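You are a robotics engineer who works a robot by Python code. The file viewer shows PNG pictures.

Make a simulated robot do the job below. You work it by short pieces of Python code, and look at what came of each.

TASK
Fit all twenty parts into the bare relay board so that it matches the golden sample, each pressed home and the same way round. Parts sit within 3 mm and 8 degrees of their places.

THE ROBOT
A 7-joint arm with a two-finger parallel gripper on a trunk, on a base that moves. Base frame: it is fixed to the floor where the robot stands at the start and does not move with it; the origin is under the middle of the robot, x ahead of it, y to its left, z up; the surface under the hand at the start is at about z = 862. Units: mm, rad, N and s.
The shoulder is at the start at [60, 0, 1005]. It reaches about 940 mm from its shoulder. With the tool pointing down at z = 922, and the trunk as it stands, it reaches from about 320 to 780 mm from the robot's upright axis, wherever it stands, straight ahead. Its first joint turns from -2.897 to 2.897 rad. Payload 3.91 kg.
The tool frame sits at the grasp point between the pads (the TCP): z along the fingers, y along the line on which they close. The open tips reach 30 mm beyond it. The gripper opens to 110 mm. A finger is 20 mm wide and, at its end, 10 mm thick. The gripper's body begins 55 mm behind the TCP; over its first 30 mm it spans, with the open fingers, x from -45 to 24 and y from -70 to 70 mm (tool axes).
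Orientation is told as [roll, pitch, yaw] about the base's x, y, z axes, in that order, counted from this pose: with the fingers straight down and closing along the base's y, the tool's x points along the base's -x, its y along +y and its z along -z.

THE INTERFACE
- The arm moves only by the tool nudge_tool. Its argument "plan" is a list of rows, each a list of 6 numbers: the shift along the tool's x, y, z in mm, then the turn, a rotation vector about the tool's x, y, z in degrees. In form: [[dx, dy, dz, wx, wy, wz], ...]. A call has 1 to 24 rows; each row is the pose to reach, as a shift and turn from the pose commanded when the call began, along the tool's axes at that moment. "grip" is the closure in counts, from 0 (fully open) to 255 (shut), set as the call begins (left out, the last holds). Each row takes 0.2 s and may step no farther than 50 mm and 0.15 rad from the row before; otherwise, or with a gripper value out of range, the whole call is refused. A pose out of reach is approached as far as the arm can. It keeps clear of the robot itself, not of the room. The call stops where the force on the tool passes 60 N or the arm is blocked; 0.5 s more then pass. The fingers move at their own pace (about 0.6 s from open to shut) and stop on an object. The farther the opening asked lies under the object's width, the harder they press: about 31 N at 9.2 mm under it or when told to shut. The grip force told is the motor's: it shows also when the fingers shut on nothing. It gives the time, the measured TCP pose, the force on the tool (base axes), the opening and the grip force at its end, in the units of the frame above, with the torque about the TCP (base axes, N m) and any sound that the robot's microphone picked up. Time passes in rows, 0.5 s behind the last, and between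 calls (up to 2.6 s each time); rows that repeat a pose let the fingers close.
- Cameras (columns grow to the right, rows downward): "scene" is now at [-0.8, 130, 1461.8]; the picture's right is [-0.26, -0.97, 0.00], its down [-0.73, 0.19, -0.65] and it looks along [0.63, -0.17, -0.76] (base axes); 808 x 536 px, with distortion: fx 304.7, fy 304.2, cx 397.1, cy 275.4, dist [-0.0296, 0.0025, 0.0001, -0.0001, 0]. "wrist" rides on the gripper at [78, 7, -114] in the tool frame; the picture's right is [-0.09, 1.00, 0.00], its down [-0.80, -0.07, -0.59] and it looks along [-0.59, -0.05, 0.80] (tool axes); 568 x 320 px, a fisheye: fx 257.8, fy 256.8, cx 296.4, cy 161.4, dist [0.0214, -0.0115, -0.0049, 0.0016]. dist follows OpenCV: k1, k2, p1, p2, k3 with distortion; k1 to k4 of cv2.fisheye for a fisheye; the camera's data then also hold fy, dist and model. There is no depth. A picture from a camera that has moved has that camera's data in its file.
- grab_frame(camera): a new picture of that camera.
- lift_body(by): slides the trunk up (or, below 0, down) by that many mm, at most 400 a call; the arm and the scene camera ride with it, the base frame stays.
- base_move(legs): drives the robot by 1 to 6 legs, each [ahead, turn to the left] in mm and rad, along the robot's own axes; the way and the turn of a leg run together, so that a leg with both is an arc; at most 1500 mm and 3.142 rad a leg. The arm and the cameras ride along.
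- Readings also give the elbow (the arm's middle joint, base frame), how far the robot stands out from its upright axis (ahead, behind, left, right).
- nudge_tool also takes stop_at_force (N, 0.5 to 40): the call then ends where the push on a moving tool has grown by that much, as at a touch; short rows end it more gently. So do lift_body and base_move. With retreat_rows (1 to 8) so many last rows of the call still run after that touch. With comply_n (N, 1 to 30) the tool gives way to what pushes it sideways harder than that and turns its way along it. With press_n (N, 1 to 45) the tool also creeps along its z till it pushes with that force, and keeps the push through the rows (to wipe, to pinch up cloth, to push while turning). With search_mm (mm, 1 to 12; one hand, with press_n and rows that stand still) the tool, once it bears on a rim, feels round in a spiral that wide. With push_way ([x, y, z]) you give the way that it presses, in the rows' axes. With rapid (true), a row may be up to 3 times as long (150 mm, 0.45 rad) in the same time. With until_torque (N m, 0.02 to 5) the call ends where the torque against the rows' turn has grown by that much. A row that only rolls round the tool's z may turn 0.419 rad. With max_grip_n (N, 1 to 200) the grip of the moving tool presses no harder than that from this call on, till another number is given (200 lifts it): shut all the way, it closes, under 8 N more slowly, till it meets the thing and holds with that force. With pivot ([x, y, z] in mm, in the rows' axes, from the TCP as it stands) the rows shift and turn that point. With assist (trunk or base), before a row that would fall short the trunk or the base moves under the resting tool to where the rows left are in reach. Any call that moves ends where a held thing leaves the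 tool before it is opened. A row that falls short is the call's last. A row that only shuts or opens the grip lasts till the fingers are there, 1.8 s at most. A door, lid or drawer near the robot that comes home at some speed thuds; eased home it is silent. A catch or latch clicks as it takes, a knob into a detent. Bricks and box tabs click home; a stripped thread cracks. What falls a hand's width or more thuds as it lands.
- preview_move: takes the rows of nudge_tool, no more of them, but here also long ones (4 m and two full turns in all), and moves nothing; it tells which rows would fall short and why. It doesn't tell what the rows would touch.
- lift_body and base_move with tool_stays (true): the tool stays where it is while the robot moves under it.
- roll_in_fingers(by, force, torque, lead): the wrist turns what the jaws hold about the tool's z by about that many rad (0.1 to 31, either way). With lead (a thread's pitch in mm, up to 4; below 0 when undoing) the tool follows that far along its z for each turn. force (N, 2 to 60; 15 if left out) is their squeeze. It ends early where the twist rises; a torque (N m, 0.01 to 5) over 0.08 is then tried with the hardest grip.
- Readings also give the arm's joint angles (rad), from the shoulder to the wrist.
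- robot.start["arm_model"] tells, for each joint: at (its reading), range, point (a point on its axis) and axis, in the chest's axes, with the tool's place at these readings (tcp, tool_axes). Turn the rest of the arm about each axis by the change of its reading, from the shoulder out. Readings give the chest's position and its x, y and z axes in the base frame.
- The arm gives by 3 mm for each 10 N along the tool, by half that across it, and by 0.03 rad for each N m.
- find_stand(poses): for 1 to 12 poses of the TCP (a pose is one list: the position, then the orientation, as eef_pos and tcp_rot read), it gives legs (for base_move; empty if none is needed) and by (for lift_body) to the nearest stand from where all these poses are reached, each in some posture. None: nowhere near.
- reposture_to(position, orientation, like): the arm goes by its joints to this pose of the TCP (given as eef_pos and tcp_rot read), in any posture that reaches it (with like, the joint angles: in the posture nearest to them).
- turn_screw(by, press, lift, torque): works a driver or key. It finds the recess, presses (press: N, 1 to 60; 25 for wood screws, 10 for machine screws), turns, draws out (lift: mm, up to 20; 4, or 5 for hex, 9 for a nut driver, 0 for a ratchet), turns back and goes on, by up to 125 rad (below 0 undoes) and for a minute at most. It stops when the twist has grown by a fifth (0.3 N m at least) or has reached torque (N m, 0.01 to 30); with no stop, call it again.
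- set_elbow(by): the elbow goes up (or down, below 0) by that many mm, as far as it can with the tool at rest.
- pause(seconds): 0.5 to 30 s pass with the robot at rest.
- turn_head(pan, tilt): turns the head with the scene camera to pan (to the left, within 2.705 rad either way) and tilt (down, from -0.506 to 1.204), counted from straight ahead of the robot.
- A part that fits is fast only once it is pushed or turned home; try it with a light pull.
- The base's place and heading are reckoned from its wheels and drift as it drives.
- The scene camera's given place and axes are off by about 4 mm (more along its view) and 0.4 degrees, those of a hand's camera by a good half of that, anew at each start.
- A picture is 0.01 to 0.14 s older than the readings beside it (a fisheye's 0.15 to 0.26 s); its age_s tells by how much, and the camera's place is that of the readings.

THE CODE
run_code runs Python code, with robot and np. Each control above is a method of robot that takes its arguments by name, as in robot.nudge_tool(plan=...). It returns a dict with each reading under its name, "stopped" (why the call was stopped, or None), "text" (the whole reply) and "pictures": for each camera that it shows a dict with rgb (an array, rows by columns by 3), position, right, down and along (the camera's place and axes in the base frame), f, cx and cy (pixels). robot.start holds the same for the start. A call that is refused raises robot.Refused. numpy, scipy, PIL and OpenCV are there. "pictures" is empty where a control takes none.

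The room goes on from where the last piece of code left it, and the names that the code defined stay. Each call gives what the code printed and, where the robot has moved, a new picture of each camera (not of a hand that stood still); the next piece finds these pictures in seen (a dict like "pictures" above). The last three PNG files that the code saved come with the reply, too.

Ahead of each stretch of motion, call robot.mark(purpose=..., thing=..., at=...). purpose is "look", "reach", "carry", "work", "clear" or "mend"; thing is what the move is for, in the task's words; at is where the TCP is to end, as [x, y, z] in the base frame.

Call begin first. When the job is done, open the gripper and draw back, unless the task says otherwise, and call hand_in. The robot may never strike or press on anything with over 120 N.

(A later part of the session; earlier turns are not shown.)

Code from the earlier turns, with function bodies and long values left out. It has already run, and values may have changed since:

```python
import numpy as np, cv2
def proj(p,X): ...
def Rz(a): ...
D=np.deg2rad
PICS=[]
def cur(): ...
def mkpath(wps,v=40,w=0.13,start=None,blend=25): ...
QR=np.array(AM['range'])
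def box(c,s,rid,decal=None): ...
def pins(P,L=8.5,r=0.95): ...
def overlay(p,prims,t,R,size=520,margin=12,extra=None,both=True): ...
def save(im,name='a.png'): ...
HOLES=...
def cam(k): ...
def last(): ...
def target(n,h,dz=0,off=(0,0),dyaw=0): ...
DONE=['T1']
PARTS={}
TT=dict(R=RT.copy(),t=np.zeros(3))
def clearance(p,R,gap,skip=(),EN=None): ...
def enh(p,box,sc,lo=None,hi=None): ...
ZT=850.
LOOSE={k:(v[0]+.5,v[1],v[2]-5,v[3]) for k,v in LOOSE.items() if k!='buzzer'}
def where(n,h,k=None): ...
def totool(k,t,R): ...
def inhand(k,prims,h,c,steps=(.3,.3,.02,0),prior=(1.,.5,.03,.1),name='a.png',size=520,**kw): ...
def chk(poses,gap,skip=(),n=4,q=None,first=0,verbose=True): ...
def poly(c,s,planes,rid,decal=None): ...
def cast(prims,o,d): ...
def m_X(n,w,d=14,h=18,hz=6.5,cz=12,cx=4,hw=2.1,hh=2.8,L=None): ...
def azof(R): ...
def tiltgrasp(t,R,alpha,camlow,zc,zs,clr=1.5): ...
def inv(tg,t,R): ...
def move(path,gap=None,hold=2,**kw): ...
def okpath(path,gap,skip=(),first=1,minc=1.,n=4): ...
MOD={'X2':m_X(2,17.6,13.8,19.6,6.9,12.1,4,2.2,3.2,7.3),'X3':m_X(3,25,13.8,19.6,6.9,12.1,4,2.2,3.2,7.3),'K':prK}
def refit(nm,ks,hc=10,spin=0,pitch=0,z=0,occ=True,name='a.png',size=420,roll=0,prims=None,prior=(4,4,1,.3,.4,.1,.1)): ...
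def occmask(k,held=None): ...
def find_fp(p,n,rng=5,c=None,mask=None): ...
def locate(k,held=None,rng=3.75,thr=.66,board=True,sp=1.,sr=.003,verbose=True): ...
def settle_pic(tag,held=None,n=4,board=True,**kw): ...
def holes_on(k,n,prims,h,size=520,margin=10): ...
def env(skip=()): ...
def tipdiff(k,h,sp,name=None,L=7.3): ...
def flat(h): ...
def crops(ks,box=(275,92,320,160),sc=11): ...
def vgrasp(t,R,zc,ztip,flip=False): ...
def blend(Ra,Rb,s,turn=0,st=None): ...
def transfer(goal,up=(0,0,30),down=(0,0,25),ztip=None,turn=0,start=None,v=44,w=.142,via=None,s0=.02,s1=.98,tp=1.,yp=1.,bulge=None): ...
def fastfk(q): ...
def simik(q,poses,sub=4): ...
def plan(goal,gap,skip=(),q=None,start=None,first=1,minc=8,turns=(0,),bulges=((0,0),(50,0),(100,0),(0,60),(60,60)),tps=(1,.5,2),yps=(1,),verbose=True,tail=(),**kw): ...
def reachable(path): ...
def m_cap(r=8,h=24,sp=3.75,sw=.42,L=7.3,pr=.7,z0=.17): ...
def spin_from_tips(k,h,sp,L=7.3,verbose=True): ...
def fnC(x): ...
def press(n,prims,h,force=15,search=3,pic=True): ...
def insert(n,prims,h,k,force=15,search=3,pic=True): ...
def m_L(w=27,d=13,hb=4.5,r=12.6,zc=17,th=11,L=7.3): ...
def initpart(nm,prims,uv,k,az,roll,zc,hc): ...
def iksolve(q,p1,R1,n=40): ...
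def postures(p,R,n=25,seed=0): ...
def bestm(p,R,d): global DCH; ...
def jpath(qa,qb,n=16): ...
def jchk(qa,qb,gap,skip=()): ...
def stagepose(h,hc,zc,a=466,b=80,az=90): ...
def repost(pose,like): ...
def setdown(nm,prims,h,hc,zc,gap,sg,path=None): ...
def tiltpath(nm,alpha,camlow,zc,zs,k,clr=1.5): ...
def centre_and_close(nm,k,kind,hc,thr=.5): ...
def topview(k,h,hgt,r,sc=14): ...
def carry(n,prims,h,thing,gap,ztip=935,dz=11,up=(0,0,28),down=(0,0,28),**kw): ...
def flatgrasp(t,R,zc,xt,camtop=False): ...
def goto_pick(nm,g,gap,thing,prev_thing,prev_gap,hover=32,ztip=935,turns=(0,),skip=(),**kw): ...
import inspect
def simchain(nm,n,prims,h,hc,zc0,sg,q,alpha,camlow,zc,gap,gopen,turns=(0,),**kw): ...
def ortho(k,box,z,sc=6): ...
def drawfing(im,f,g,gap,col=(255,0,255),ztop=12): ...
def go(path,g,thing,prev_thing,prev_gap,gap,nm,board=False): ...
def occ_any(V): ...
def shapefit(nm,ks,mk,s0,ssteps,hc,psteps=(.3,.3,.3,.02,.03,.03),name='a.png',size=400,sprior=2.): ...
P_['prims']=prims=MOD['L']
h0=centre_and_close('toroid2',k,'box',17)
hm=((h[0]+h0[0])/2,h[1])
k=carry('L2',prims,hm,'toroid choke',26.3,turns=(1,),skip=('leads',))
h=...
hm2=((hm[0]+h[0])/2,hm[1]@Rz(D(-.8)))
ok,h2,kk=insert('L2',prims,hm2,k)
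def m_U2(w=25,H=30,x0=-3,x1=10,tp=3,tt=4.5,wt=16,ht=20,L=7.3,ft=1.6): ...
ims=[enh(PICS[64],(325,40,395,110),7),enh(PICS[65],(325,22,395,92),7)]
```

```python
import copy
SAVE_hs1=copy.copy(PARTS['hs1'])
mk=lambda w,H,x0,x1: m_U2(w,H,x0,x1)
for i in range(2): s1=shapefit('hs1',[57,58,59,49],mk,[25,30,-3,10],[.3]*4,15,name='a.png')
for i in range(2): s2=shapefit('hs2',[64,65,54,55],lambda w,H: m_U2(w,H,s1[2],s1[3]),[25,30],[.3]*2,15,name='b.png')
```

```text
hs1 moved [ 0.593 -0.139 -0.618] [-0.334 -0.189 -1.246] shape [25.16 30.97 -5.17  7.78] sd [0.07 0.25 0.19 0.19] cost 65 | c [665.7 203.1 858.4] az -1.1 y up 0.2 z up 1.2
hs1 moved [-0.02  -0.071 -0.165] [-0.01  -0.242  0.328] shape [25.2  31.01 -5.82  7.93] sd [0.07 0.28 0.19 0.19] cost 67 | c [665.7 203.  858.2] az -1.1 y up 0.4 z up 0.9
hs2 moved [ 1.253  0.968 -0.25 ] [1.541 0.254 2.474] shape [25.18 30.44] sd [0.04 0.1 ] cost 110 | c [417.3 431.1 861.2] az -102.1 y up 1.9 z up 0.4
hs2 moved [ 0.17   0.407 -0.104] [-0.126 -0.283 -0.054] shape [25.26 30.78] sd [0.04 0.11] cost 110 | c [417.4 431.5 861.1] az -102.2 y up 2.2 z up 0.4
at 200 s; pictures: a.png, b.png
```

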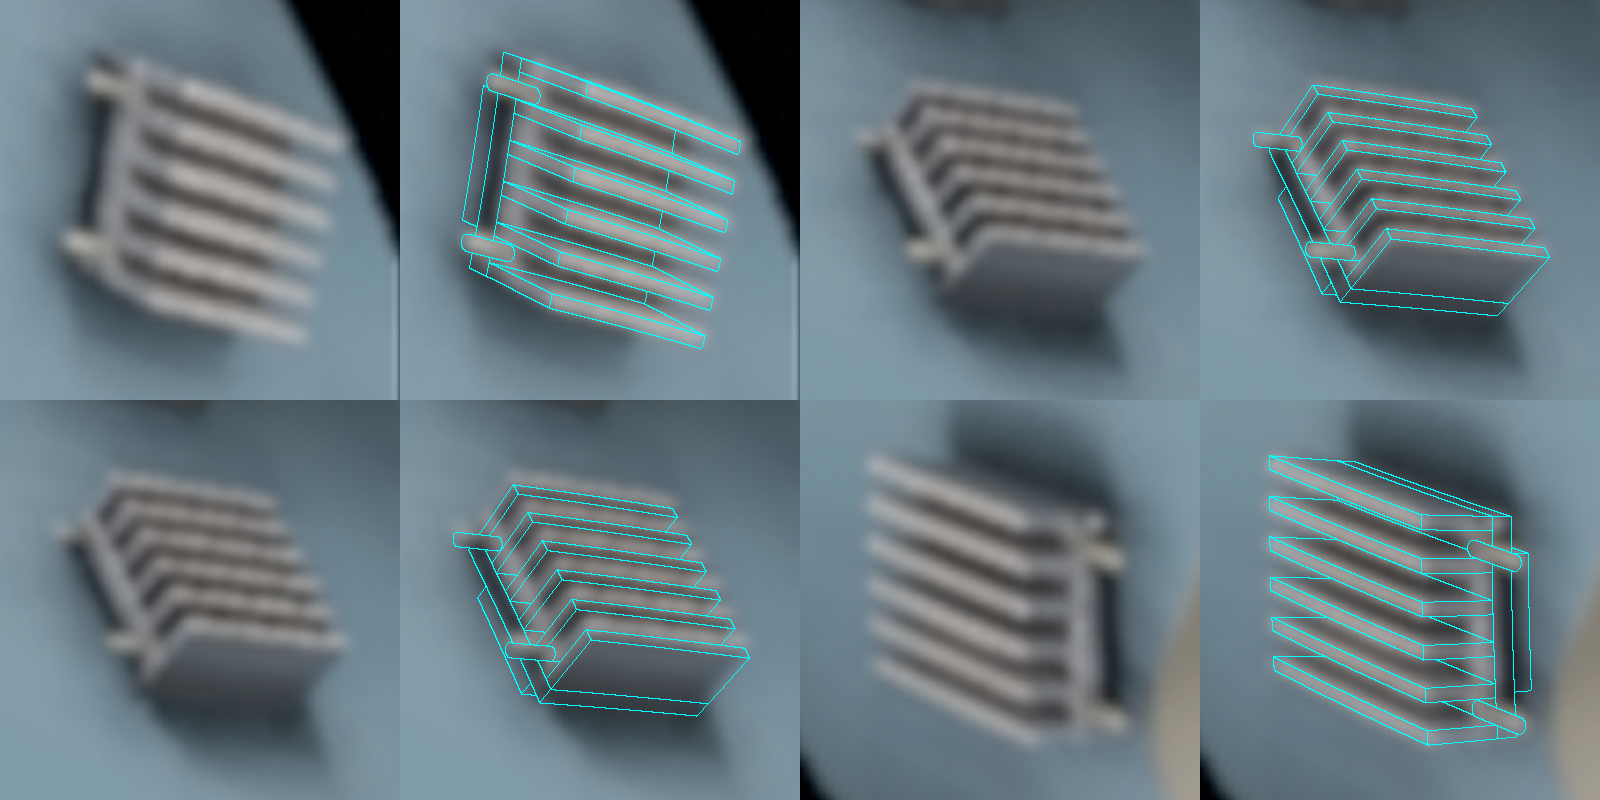

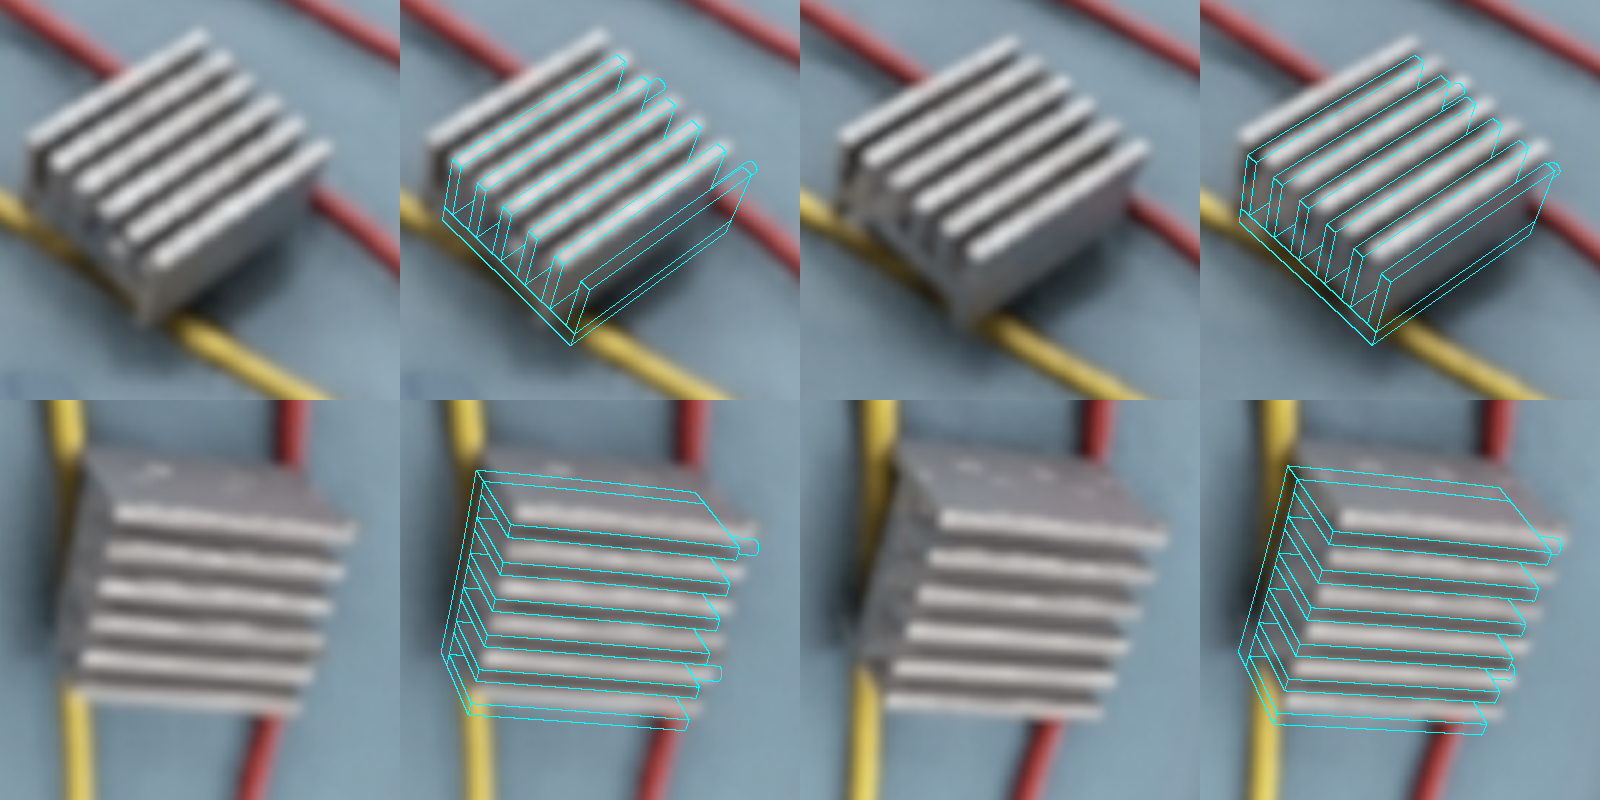

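```python
mk=lambda w,H,x0,x1,tp: m_U2(w,H,x0,x1,tp)
PARTS['hs1']['t']=PARTS['hs1']['t']-[0,0,1.]
for i in range(2): s1=shapefit('hs1',[57,58,49,50],mk,[25.2,31,-1.5,9,3],[.3]*5,15,name='a.png',sprior=1.)
PARTS['hs2']['t']=PARTS['hs2']['t']+TT['R']@[-3,1.5,0.5]
for i in range(2): s2=shapefit('hs2',[64,66,54,55],lambda w,H: m_U2(w,H,s1[2],s1[3],s1[4]),[25,31],[.3]*2,15,name='b.png')
```

```text
hs1 moved [0.059 0.21  0.807] [0.039 0.315 0.239] shape [25.35 30.64 -5.88  8.29  7.09] sd [0.06 0.25 0.22 0.2  0.18] cost 60 | c [665.7 203.2 858. ] az -1.0 y up 0.1 z up 0.7
hs1 moved [ 0.08  -0.012  0.012] [-0.08  -0.186 -0.248] shape [25.36 30.67 -6.04  8.22  7.29] sd [0.06 0.25 0.23 0.2  0.18] cost 61 | c [665.8 203.2 858. ] az -1.1 y up 0.3 z up 0.9
hs2 moved [-0.066 -0.575  0.475] [-0.25  -0.105 -0.72 ] shape [25.13 32.2 ] sd [0.03 0.1 ] cost 87 | c [414.4 432.5 862.1] az -102.4 y up 2.3 z up 1.1
hs2 moved [0.07  0.225 0.007] [-0.003 -0.051 -0.016] shape [25.15 32.52] sd [0.03 0.1 ] cost 87 | c [414.4 432.7 862.1] az -102.4 y up 2.4 z up 1.2
at 200 s; pictures: a.png, b.png
```

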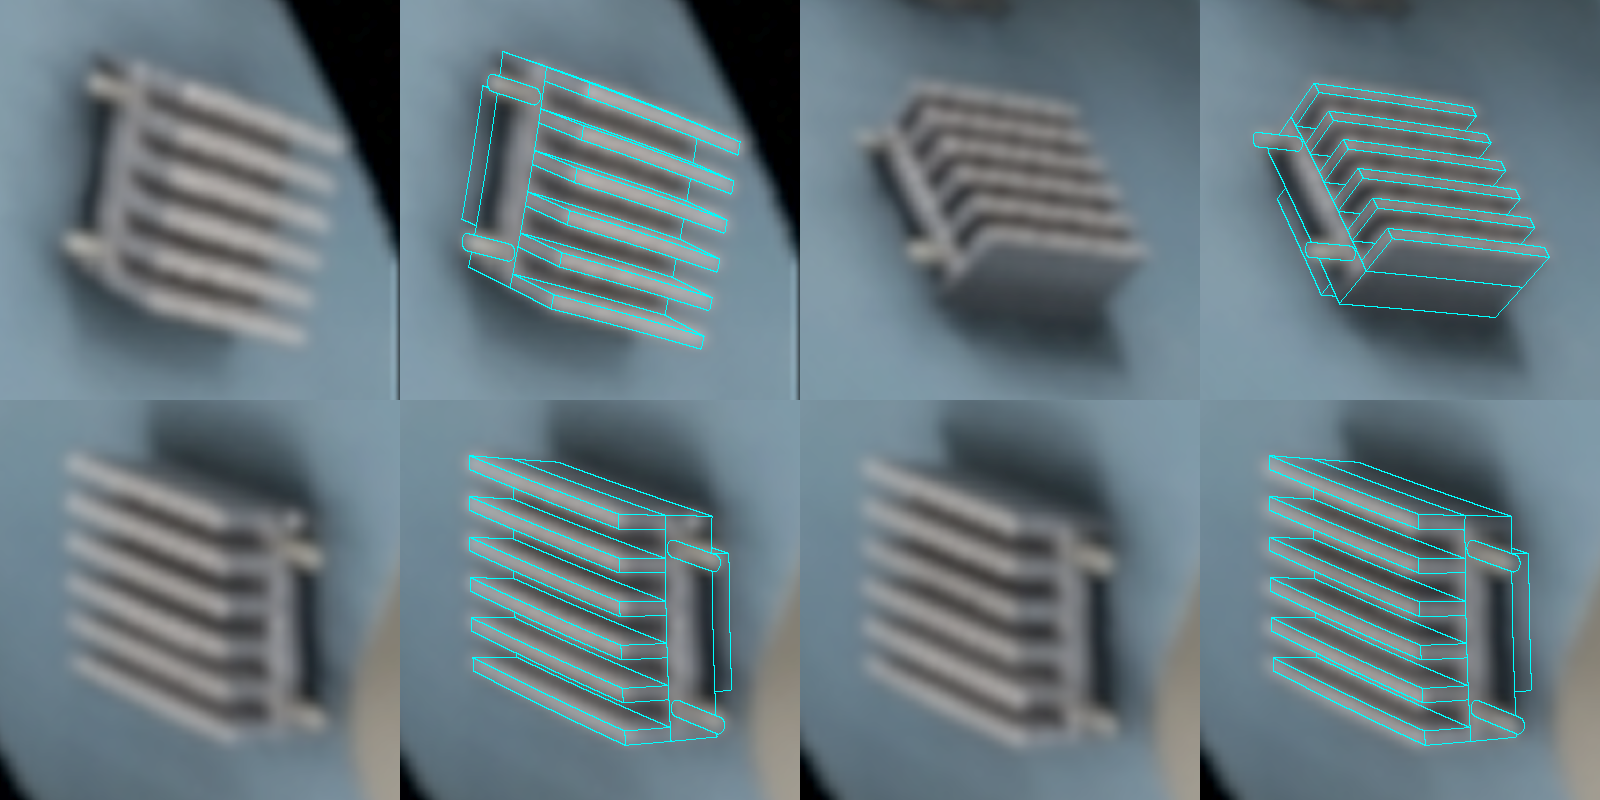

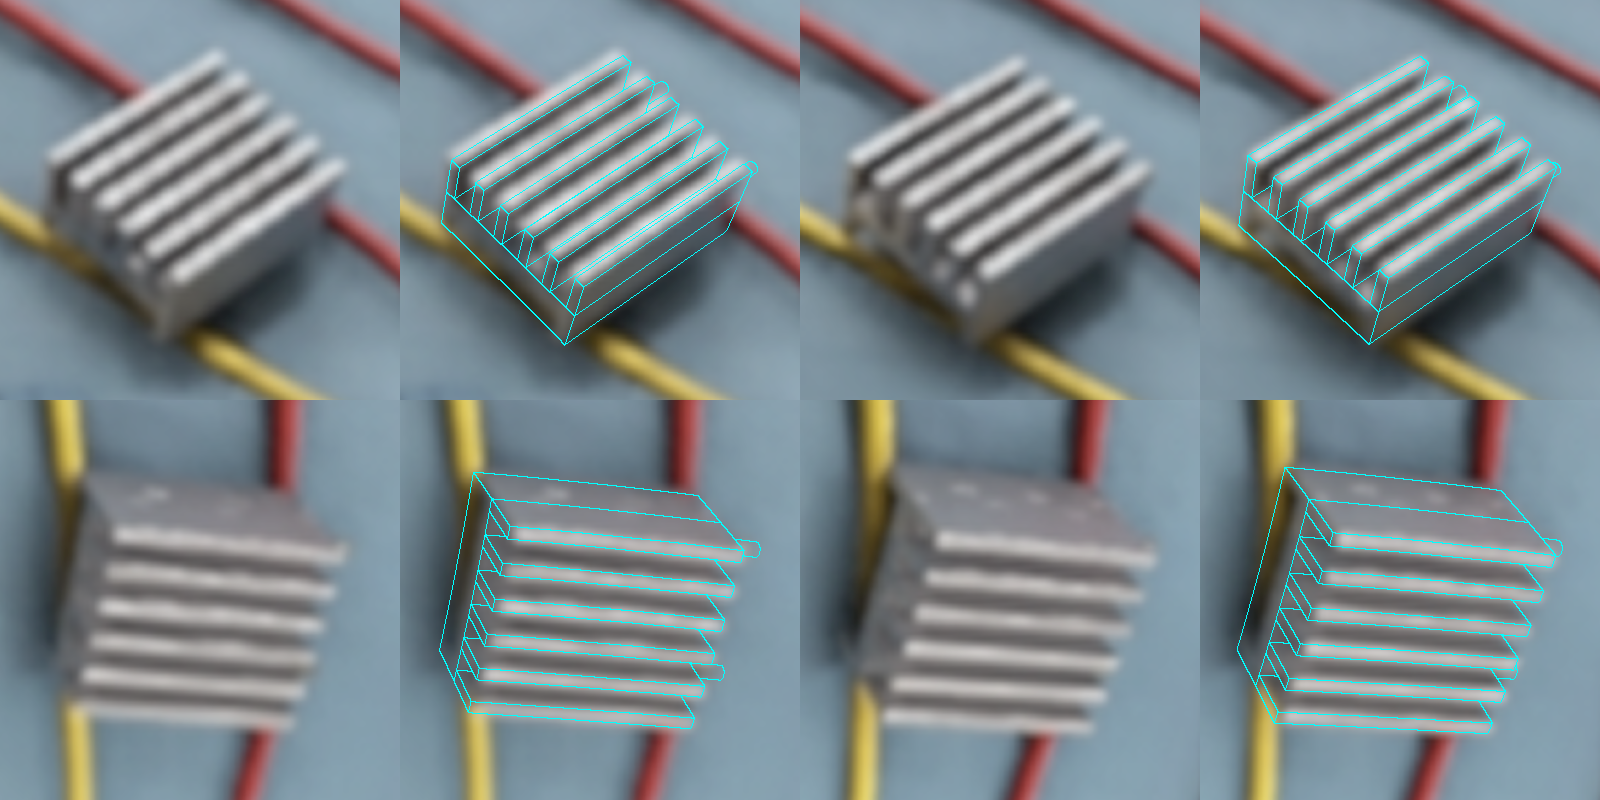

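```python
def m_U3(w=25.2,H=31,x0=-6,x1=8.1,L=7.3,ft=1.6,xt=-7.5):
    p=(w-ft)/5
    o=[box([0,0,H/2],[3,w-2*ft,H],1)]
    o+=[box([(1.5+x1)/2,(i-2.5)*p,H/2],[x1-1.5,ft,H],2) for i in range(1,5)]
    o+=[box([(x0+x1)/2,s*2.5*p,H/2],[x1-x0,ft,H],2) for s in(1,-1)]
    o+=[box([(xt-1.5)/2,0,12],[-1.5-xt,16,20],3)]
    return o+pins(HOLES['U'],L)
MOD['U']=m_U3()
for nm,ks in(('hs1',[57,58,49,50]),('hs2',[64,66,54,55])):
    PARTS[nm]['prims']=MOD['U']; refit(nm,ks,hc=15,z=.3,pitch=.03,spin=.03,name=None)
t,R=PARTS['hs2']['t'],PARTS['hs2']['R']; prims=MOD['U']; LOOSE['hs2']=(414,432,872,21)
g=tiltgrasp(t,R,52,True,19,ZT,5); print(clearance(*g,34,('hs2','leads'))[:4], inv(g,t,R)[0])
pre=(g[0]+[0,0,26],g[1]); p,Rc=cur()
pa=plan(pre,35,('hs2',),up=-Rc[:,2]*8+[0,0,30],down=(0,0,10),ztip=935,turns=(0,),tail=[g]); q1=simik(chk.q,[g])[-1][0]; print(q1,QR)
im,f=ortho(55,(350,480,330,480),852); drawfing(im,f,g,35); save(im,'a.png')
```

```text
hs1 moved [-0.474  0.178  0.094] az 0.5 spin 0.7 pitch 0.4 roll 0.0 sd [0.1 0.3 0.3 0. ] cost 63 | c [665.3 203.4 858.1] az -0.6 y axis up -0.4 back up
hs2 moved [-0.365 -0.863  0.164] az -0.0 spin -0.3 pitch 0.3 roll 0.0 sd [0.1 0.1 0.1 0. ] cost 89 | c [414.2 431.8 862.3] az -102.4 y axis up 2.6 back up
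[(5.0, 'finger', 'table'), (16.6, 'cam', 'table'), (46.3, 'body', 'table'), (49.6, 'cam', 'foam')] [-7.24   0.    40.639]
plan: turn 0 bulge (100, 0) tp 0.5 yp 1 score 3.6
clear 19 rows [(12.5, 'finger', 'L2', 1), (20.6, 'finger', 'C2', 2), (21.0, 'finger', 'C4', 1), (22.0, 'finger', 'leads', 18)] arm [(68.6, 'arm', 'rightwall', 1)] 
   q end [-0.274  0.486  0.291  2.197  2.087  0.492 -2.711] min margin 0.18 (j4) elbow [ 259.   67. 1325.] max dq 0.08
[-0.306  0.547  0.254  2.2    2.174  0.533 -2.818] [[-2.862  2.862]
 [-1.466  2.059]
 [-2.566  2.566]
 [ 0.035  2.566]
 [-2.862  2.862]
 [-2.007  2.007]
 [-3.002  3.002]]
at 200 s; pictures: a.png
```

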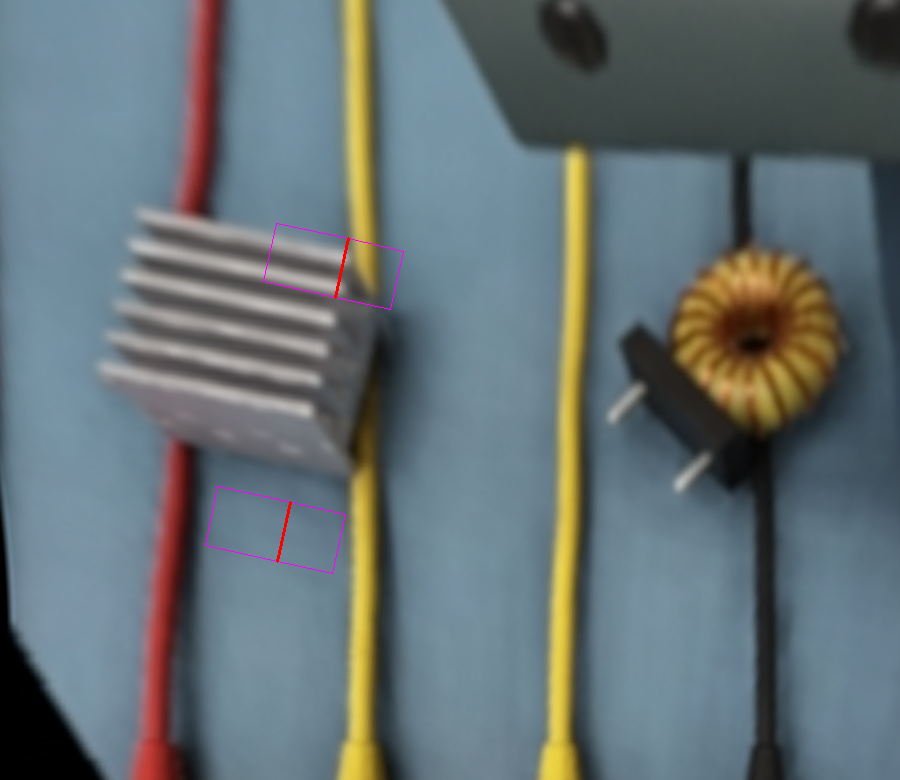

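```python
g=tiltgrasp(t,R,52,True,18.5,ZT,6.5); pre=(g[0]+[0,0,26],g[1])
pa=plan(pre,35,('hs2',),up=-Rc[:,2]*8+[0,0,30],down=(0,0,10),ztip=935,turns=(0,),tail=[g])
k=go(pa,g,'heatsink','toroid choke',35,35,'hs2')
save(overlay(cam(k),prims,t,R,size=520,margin=15),'a.png')
```

```text
plan: turn 0 bulge (100, 0) tp 0.5 yp 1 score 3.6
clear 19 rows [(12.6, 'finger', 'L2', 1), (20.7, 'finger', 'C2', 2), (21.0, 'finger', 'C4', 1), (23.5, 'finger', 'leads', 18)] arm [(68.6, 'arm', 'rightwall', 1)] 
   q end [-0.273  0.483  0.293  2.196  2.082  0.489 -2.703] min margin 0.18 (j4) elbow [ 258.   66. 1325.] max dq 0.08
released: gap 35.0 F [-0.2, -0.2, -0.3] []
t 205.3 pos [459.2, 351.0, 907.1] rot [-0.003, -0.908, 1.22] F [-0.03, 0.03, 0.35] T [0.0, 0.01, 0.02] gap 35.0 gf 0.1 stop None
   q [-0.297, 0.482, 0.267, 2.203, 2.091, 0.503, -2.71] elbow [254.6, 69.0, 1325.4]
   >> joints allow a turn about the tool's z of: [6.283, -0.349]
pic 70 wrist hs2 pre
too few features
at 205 s; pictures: scene, wrist, a.png
```

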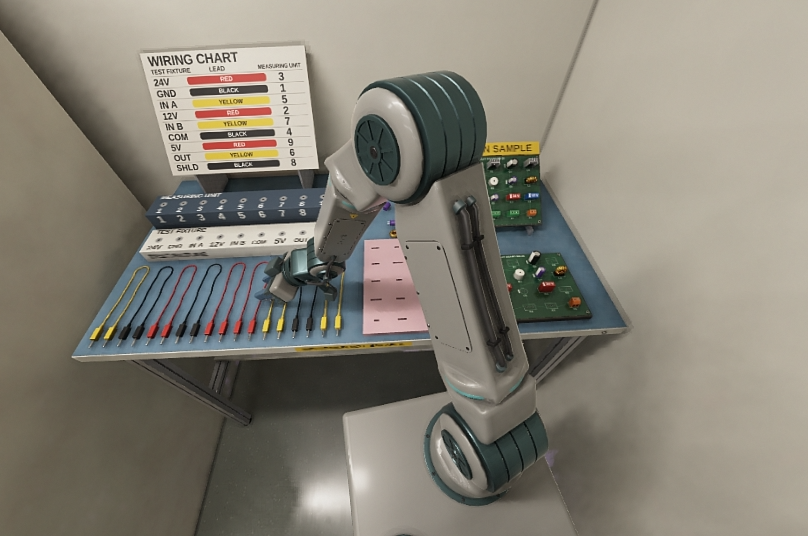

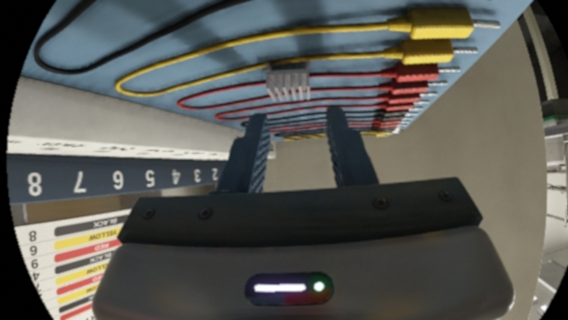

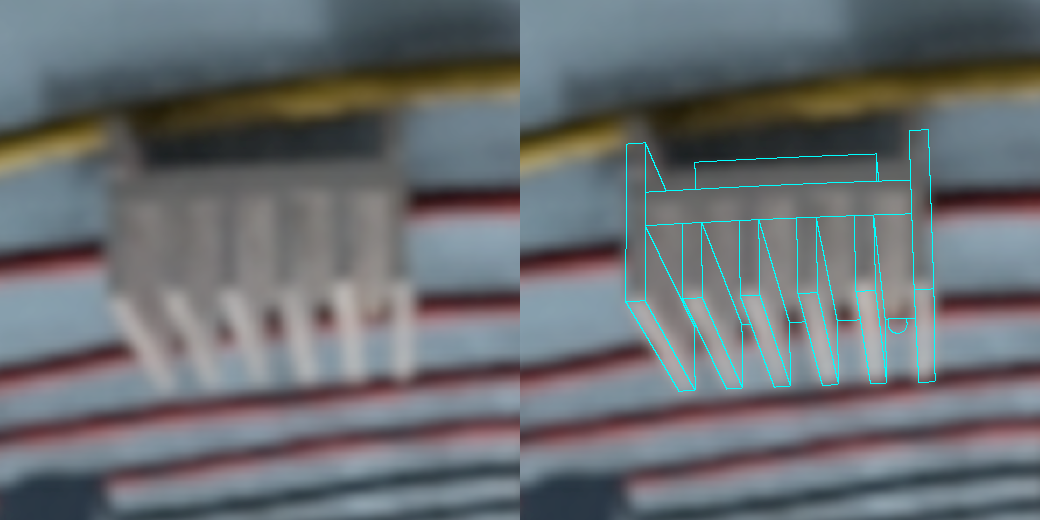

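```python
def m_U4(w=25.2,H=31,x0=-8,x1=8.1,xp=-2.5,tp=2.5,L=7.3,ft=1.6):
    p=(w-ft)/5
    o=[box([xp,0,H/2],[tp,w-2*ft,H],1)]
    o+=[box([(xp+tp/2+x1)/2,(i-2.5)*p,H/2],[x1-xp-tp/2,ft,H],2) for i in range(1,5)]
    o+=[box([(x0+x1)/2,s*2.5*p,H/2],[x1-x0,ft,H],2) for s in(1,-1)]
    o+=[box([(x0+.5+xp-tp/2)/2,0,12],[xp-tp/2-x0-.5,16,20],3)]
    return o+pins(HOLES['U'],L)
sv=copy.copy(PARTS['hs2'])
s=shapefit('hs2',[k],lambda x0,xp,tp: m_U4(25.2,31,x0,8.1,xp,tp),[-8,-2.5,2.5],[.3]*3,15,psteps=(.3,.3,.3,.02,.03,0),name='a.png',sprior=1.5)
PARTS['hs1']['prims']=m_U4(25.2,31,s[0],8.1,s[1],s[2])
save(np.hstack([overlay(cam(j),PARTS['hs1']['prims'],PARTS['hs1']['t'],PARTS['hs1']['R'],size=420,margin=7) for j in (57,49)]),'b.png')
```

```text
hs2 moved [ 0.515  0.435 -0.843] [-0.037  1.503  0.   ] shape [-14.61  -1.36   3.4 ] sd [0.3  0.28 0.45] cost 100 | c [414.6 432.3 861.4] az -102.5 y up 1.1 z up 0.9
at 205 s; pictures: a.png, b.png
```

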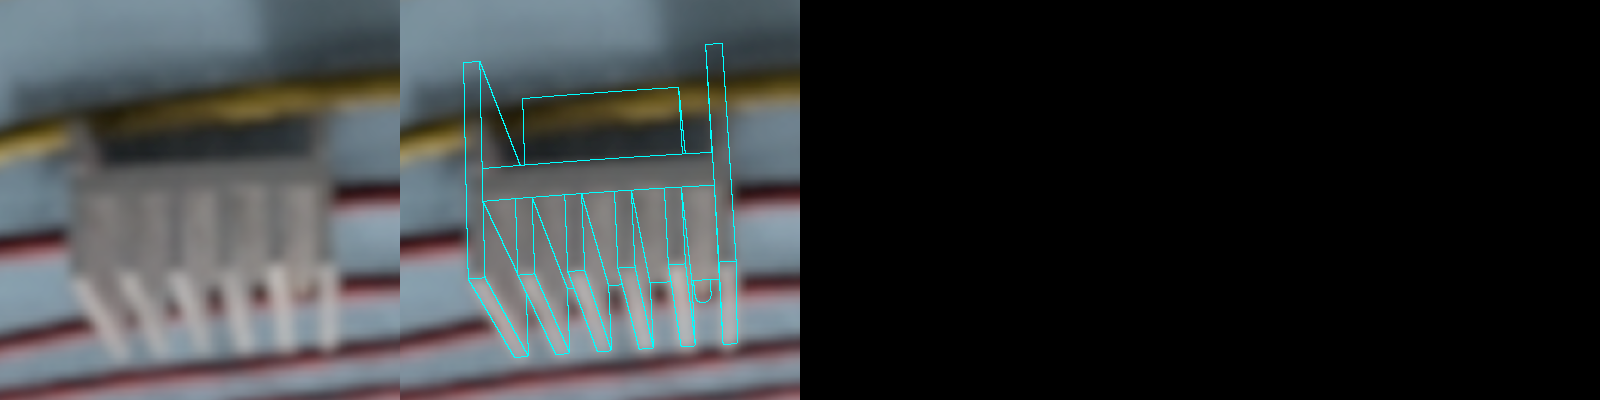

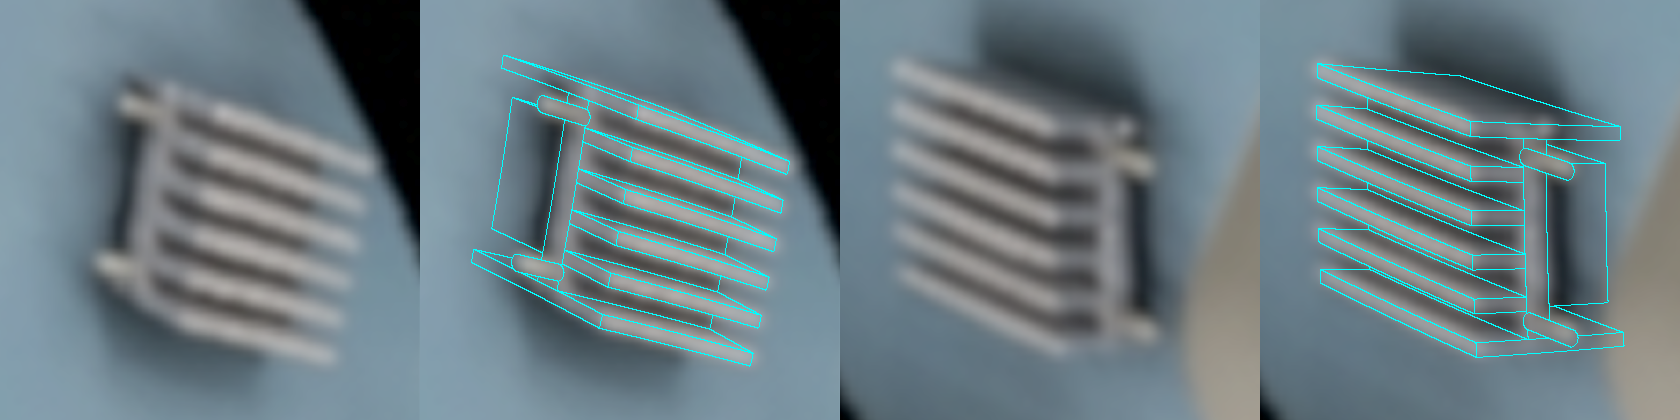

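```python
MOD['U']=prims=m_U4(25.2,31,-8,8.1,-1.4,2.8)
for nm in('hs1','hs2'): PARTS[nm]['prims']=prims
PARTS['hs2'].update(t=sv['t'],R=sv['R'])
refit('hs2',[k],hc=15,z=.3,spin=.02,name='b.png',prior=(1.5,1.5,1,.03,.05,.1,.1))
t,R=PARTS['hs2']['t'],PARTS['hs2']['R']
g=tiltgrasp(t,R,52,True,18.5,ZT,6.5); print(inv(g,t,R))
r=move(mkpath([g],v=12),hold=2,stop_at_force=4)
k=settle_pic('hs2 open',board=False)
refit('hs2',[k],hc=15,z=.3,spin=.02,name='a.png',prior=(1.5,1.5,1,.03,.05,.1,.1))
print(totool(k,PARTS['hs2']['t'],PARTS['hs2']['R']))
```

```text
hs2 moved [-0.118 -0.913 -0.605] az -0.1 spin 1.1 pitch 0.0 roll 0.0 sd [0.3 0.5 0.  0. ] cost 97 | c [414.2 430.9 861.7] az -102.6 y axis up 1.5 back up
(array([-5.274, -0.   , 41.541]), array([[-0.797, -0.021,  0.603],
       [-0.027,  1.   ,  0.   ],
       [-0.603, -0.016, -0.797]]))
t 206.9 pos [462.6, 349.4, 883.5] rot [-0.003, -0.908, 1.22] F [-0.32, -0.12, -0.05] T [0.02, -0.02, -0.02] gap 35.0 gf 0.1 stop None
   q [-0.3, 0.539, 0.257, 2.199, 2.159, 0.529, -2.805] elbow [276.7, 76.3, 1309.4]
   >> joints allow a turn about the tool's z of: [6.283, -0.349]
pic 71 wrist hs2 open
too few features
hs2 moved [ 0.694  1.076 -0.298] az -0.1 spin 0.4 pitch 0.0 roll 0.0 sd [0.2 0.3 0.  0. ] cost 90 | c [414.7 432.  861.4] az -102.7 y axis up 1.1 back up
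(array([-5.613,  0.234, 43.541]), array([[-0.797, -0.021,  0.603],
       [-0.022,  1.   ,  0.006],
       [-0.603, -0.009, -0.798]]))
at 207 s; pictures: scene, wrist, b.png, a.png
```

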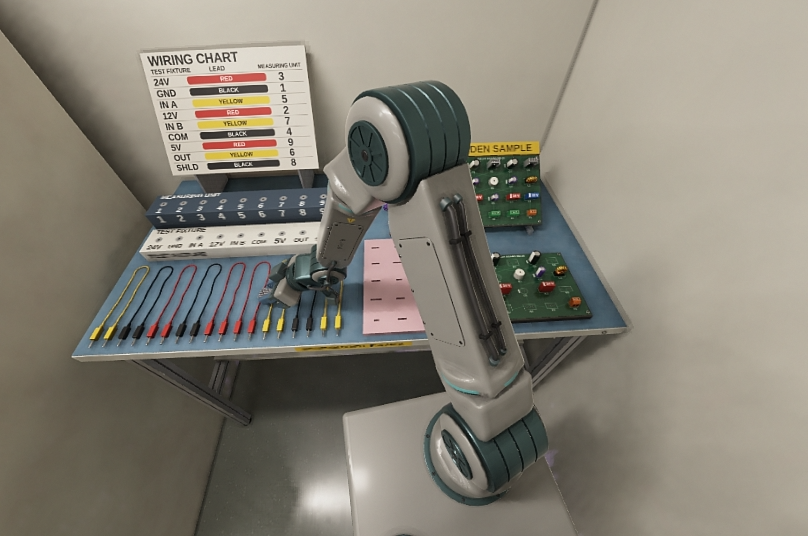

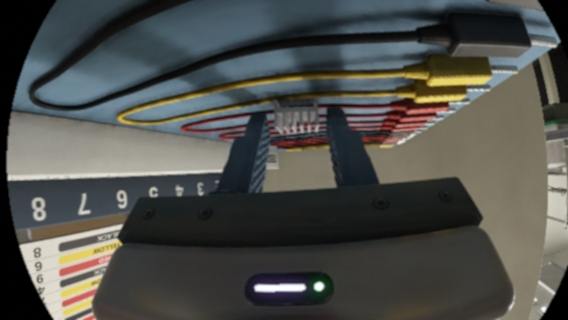

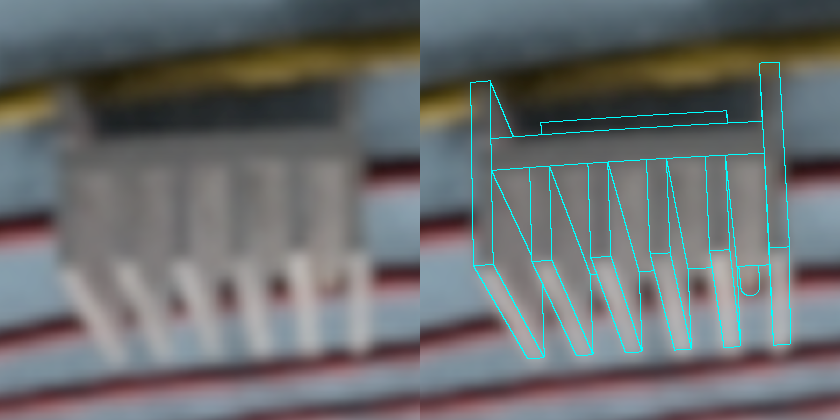

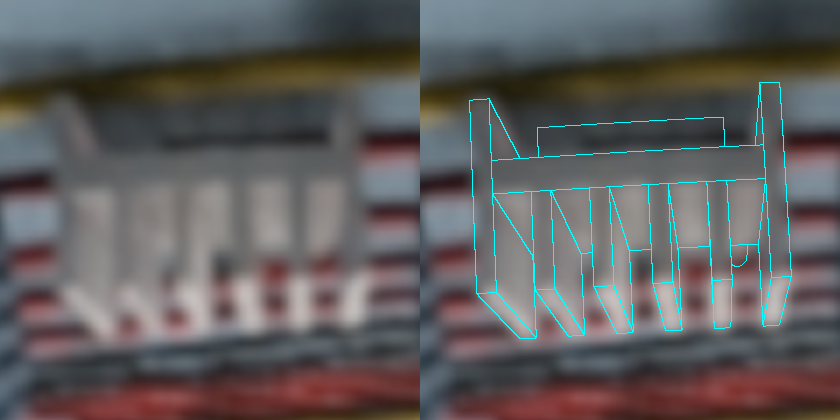

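```python
h0=centre_and_close('hs2',k,'box',15); kc=last()
h=inhand(kc,prims,h0,(0,0,15),name='b.png',size=400)
print(h0[0],h[0]); LOOSE.pop('hs2')
hm=((h[0]+h0[0])/2,h[1])
tg=target('U2',hm,11); path=plan(tg,25,('leads',),up=(0,0,28),down=(0,0,28),ztip=945,tail=[target('U2',hm,0)])
```

```text
off centre 0.32
  closed: gap 24.0 F [0.15, -0.47, 0.36]
pic 72 wrist hs2 closed
in hand: dx -0.37 dz 0.48 pitch -1.0 spin 0.0 sd [0.175 0.27 ] [0.257 0.   ] cost 65 t [-6.187 -0.    43.863]
[-5.614 -0.    43.541] [-6.187 -0.    43.863]
plan: turn 0 bulge (50, 0) tp 2 yp 1 score 4.8
clear 20 rows [(18.2, 'finger', 'C2', 19), (19.3, 'finger', 'board', 19), (34.9, 'finger', 'L2', 19), (35.8, 'finger', 'table', 19)] arm [(42.2, 'arm', 'gL2', 19)] 
   q end [ 0.364  0.914 -0.482  1.245 -0.001  1.604 -0.64 ] min margin 0.21 (j4) elbow [ 354. -131. 1211.] max dq 0.26
at 208 s; pictures: scene, wrist, b.png
```

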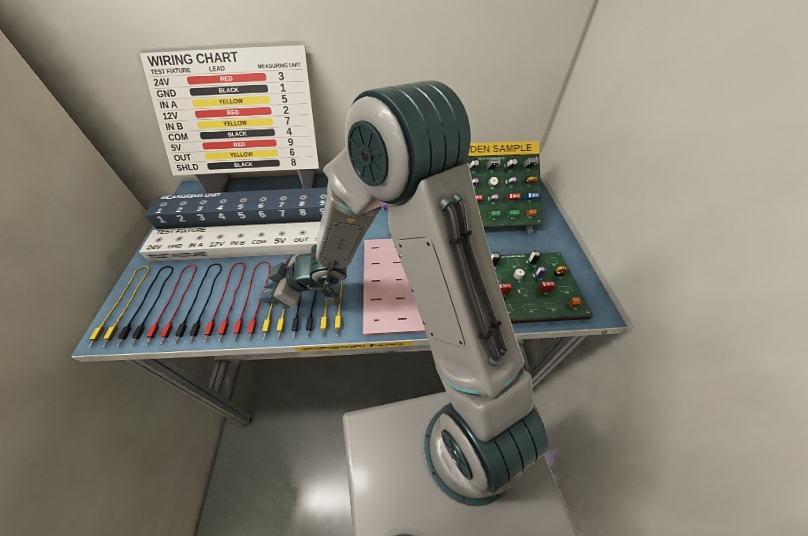

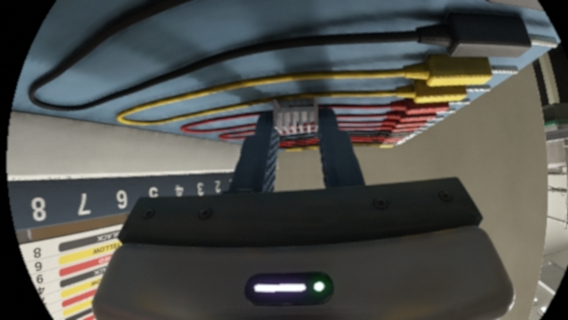

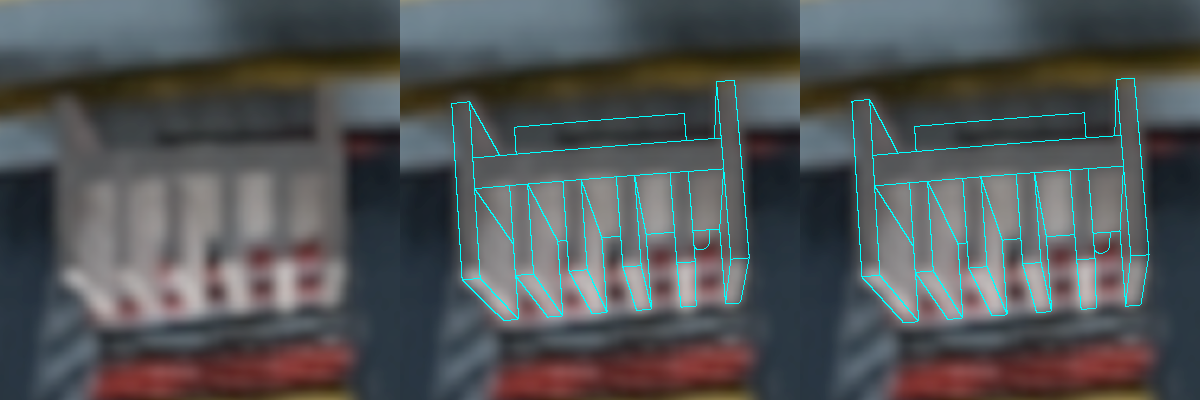

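```python
k=carry('U2',prims,hm,'heatsink',24,ztip=945,skip=('leads',))
if k: 
    h=inhand(k,prims,hm,(0,0,15),name='c.png',size=400); where('U2',h,k); save(holes_on(k,'U2',prims,h,margin=25),'a.png')
```

```text
seated clearance [(8.3, 'finger', 'board'), (13.2, 'finger', 'C2'), (28.5, 'wrist', 'gL2')]
plan: turn 0 bulge (50, 0) tp 2 yp 1 score 4.8
clear 20 rows [(18.7, 'finger', 'C2', 19), (19.3, 'finger', 'board', 19), (34.9, 'finger', 'L2', 19), (35.8, 'finger', 'table', 19)] arm [(42.2, 'arm', 'gL2', 19)] 
   q end [ 0.364  0.914 -0.482  1.245 -0.001  1.604 -0.64 ] min margin 0.21 (j4) elbow [ 354. -131. 1211.] max dq 0.26
t 212.2 pos [447.0, -353.7, 916.6] rot [-0.002, 0.663, -0.144] F [0.17, -0.08, -0.5] T [0.0, -0.01, 0.01] gap 24.0 gf 30.4 stop None
   q [0.365, 0.909, -0.476, 1.246, -0.005, 1.604, -0.634] elbow [353.7, -129.2, 1213.0]
   >> joints allow a turn about the tool's z of: [4.363, -2.793]
pic 73 wrist U2 over holes
pnp 73 6 [0.335 0.389 1.463] [ 0.23   0.518 -0.458] rms 0.10 | slots 2 L1(-0.1,0.3) C3(0.1,-0.3) C5(0.0,-0.1) K4(0.0,0.0)
U2 base at [-0.246  1.591 13.435] pin tips [-0.238  1.58   5.835] rot deg [-0.081 -0.058  0.012]
in hand: dx -0.71 dz 0.63 pitch 0.3 spin 0.0 sd [0.171 0.178] [0.667 0.   ] cost 50 t [-6.547 -0.    44.381]
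U2 base at [-0.154  1.59  12.502] pin tips [-0.187  1.579  4.902] rot deg [-0.082  0.25   0.012]
at 212 s; pictures: scene, wrist, c.png, a.png
```

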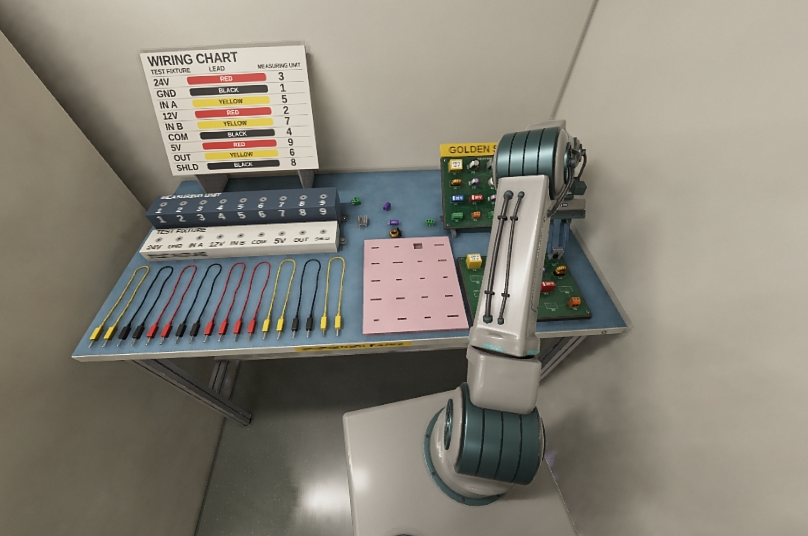

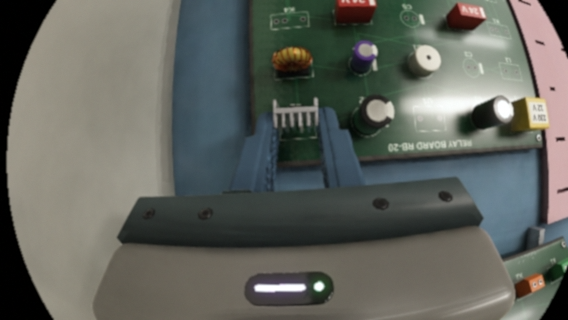

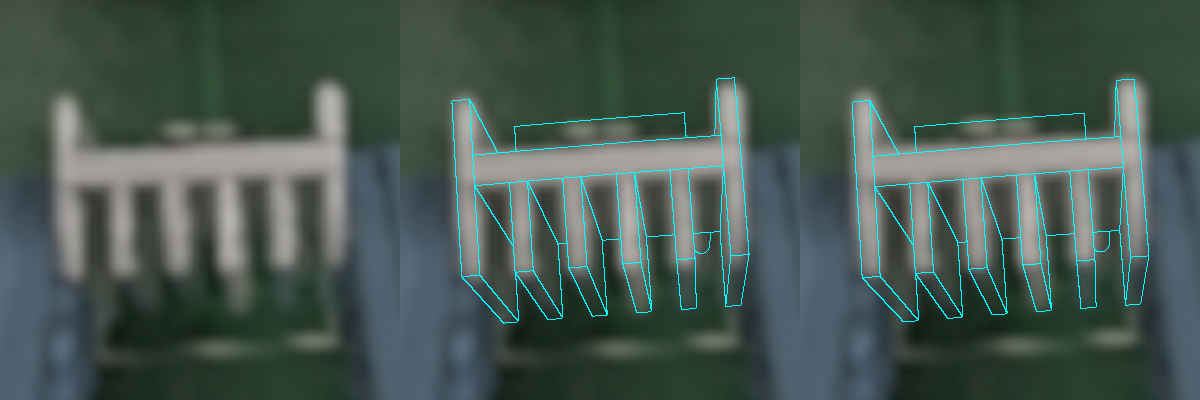

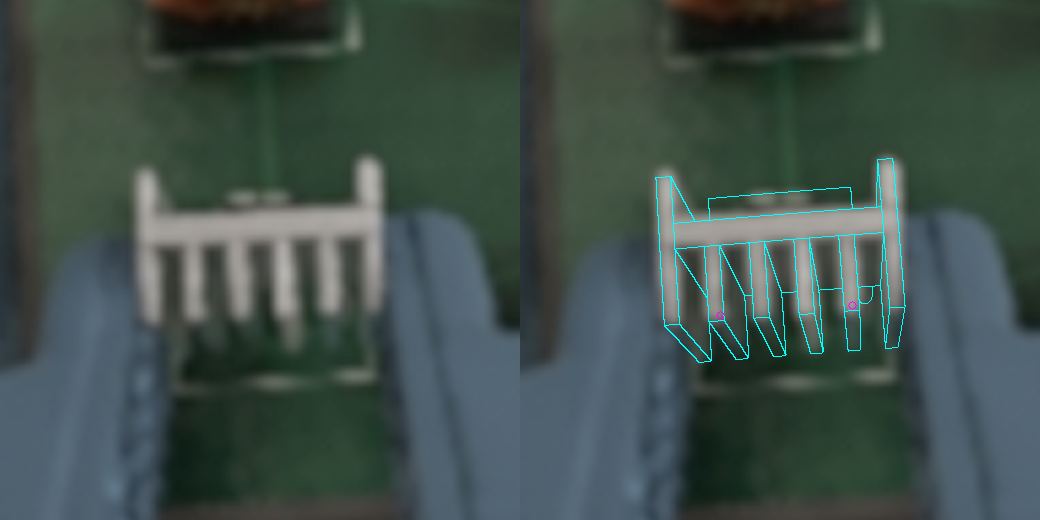

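```python
ok,h2,kk=insert('U2',prims,h,k)
print(ok)
```

```text
U2 base at [-0.154  1.59  12.502] pin tips [-0.187  1.579  4.902] rot deg [-0.082  0.25   0.012]
  lowered: [-0.2, 0.2, 0.2] stopped in row 7: 
pic 74 wrist U2 touch
U2 base at [-0.454 -1.932  6.171] pin tips [-0.498 -1.933 -1.428] rot deg [-0.006  0.33  -0.038]
  shifted
  press 8.8 s F [0.63, -0.49, 7.14] gap 24.1 ['the tool went since the first touch: [1.7, 2.3, -6.9]', 'heard: snap'] stopped in row 5: it sank and bears again, or is held from two sides; the commanded pose is now the measured one
pic 75 wrist U2 pressed
U2 base at [-0.125  0.561  0.488] pin tips [-0.397  0.224 -7.099] rot deg [-2.558  2.035 -0.801]
True
at 224 s; pictures: scene, wrist, a.png
```

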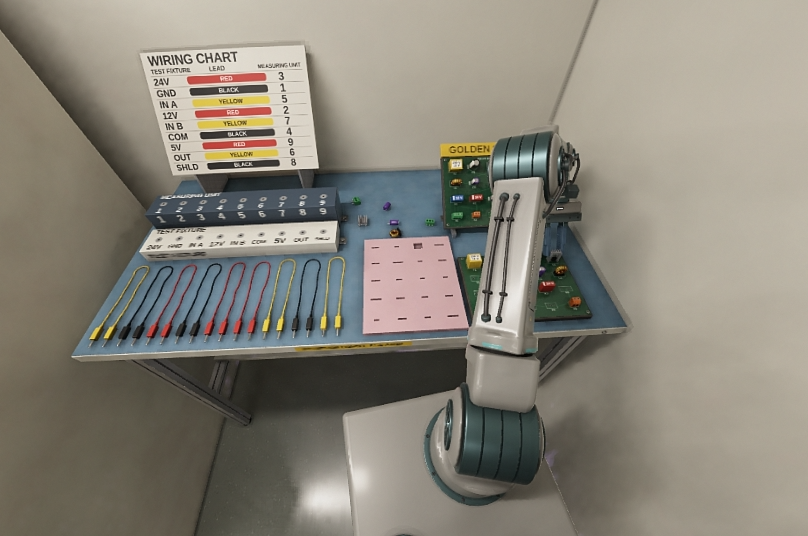

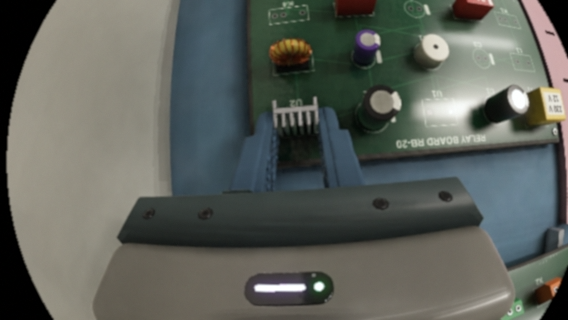

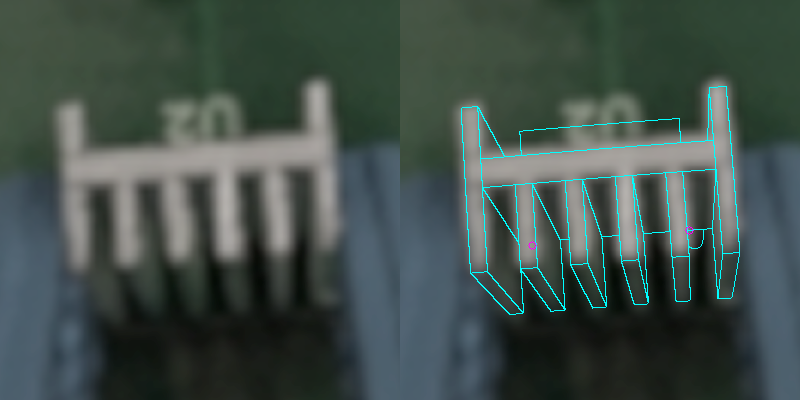

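```python
DONE.append('U2')
def drawbox(im,p,lo,hi,sc,col=(255,0,255)):
    import itertools
    C=np.array(list(itertools.product(*zip(lo,hi))),float)
    for i in range(8):
        for j in range(i+1,8):
            if (C[i]!=C[j]).sum()==1:
                P=np.linspace(C[i],C[j],30)@TT['R'].T+TT['t']; d=(P-p['position'])@p['along']; P=P[d>20]
                if len(P)>1: cv2.polylines(im,[((proj(p,P)+.5)*sc).astype(np.int32)],False,col,1)
ims=[]
for j in (58,7,9,2):
    im=cv2.resize(PICS[j]['rgb'],None,fx=2,fy=2,interpolation=cv2.INTER_CUBIC)
    drawbox(im,cam(j),[556,262,850],[634,500,893],2); drawbox(im,cam(j),[634,262,850],[725,500,960],2,(255,255,0)); ims.append(im)
save(np.vstack([np.hstack(ims[:2]),np.hstack(ims[2:])]),'a.png')
```

```text
at 224 s; pictures: none, as the robot has not moved
```

View a.png

```text
The path a.png is not an absolute path, it should start with `/`. Maybe you meant /a.png?
```

```python
save(ims[0][:320,600:],'a.png'); save(ims[1],'b.png'); save(ims[2],'c.png')
```

```text
at 224 s; pictures: a.png, b.png, c.png
```

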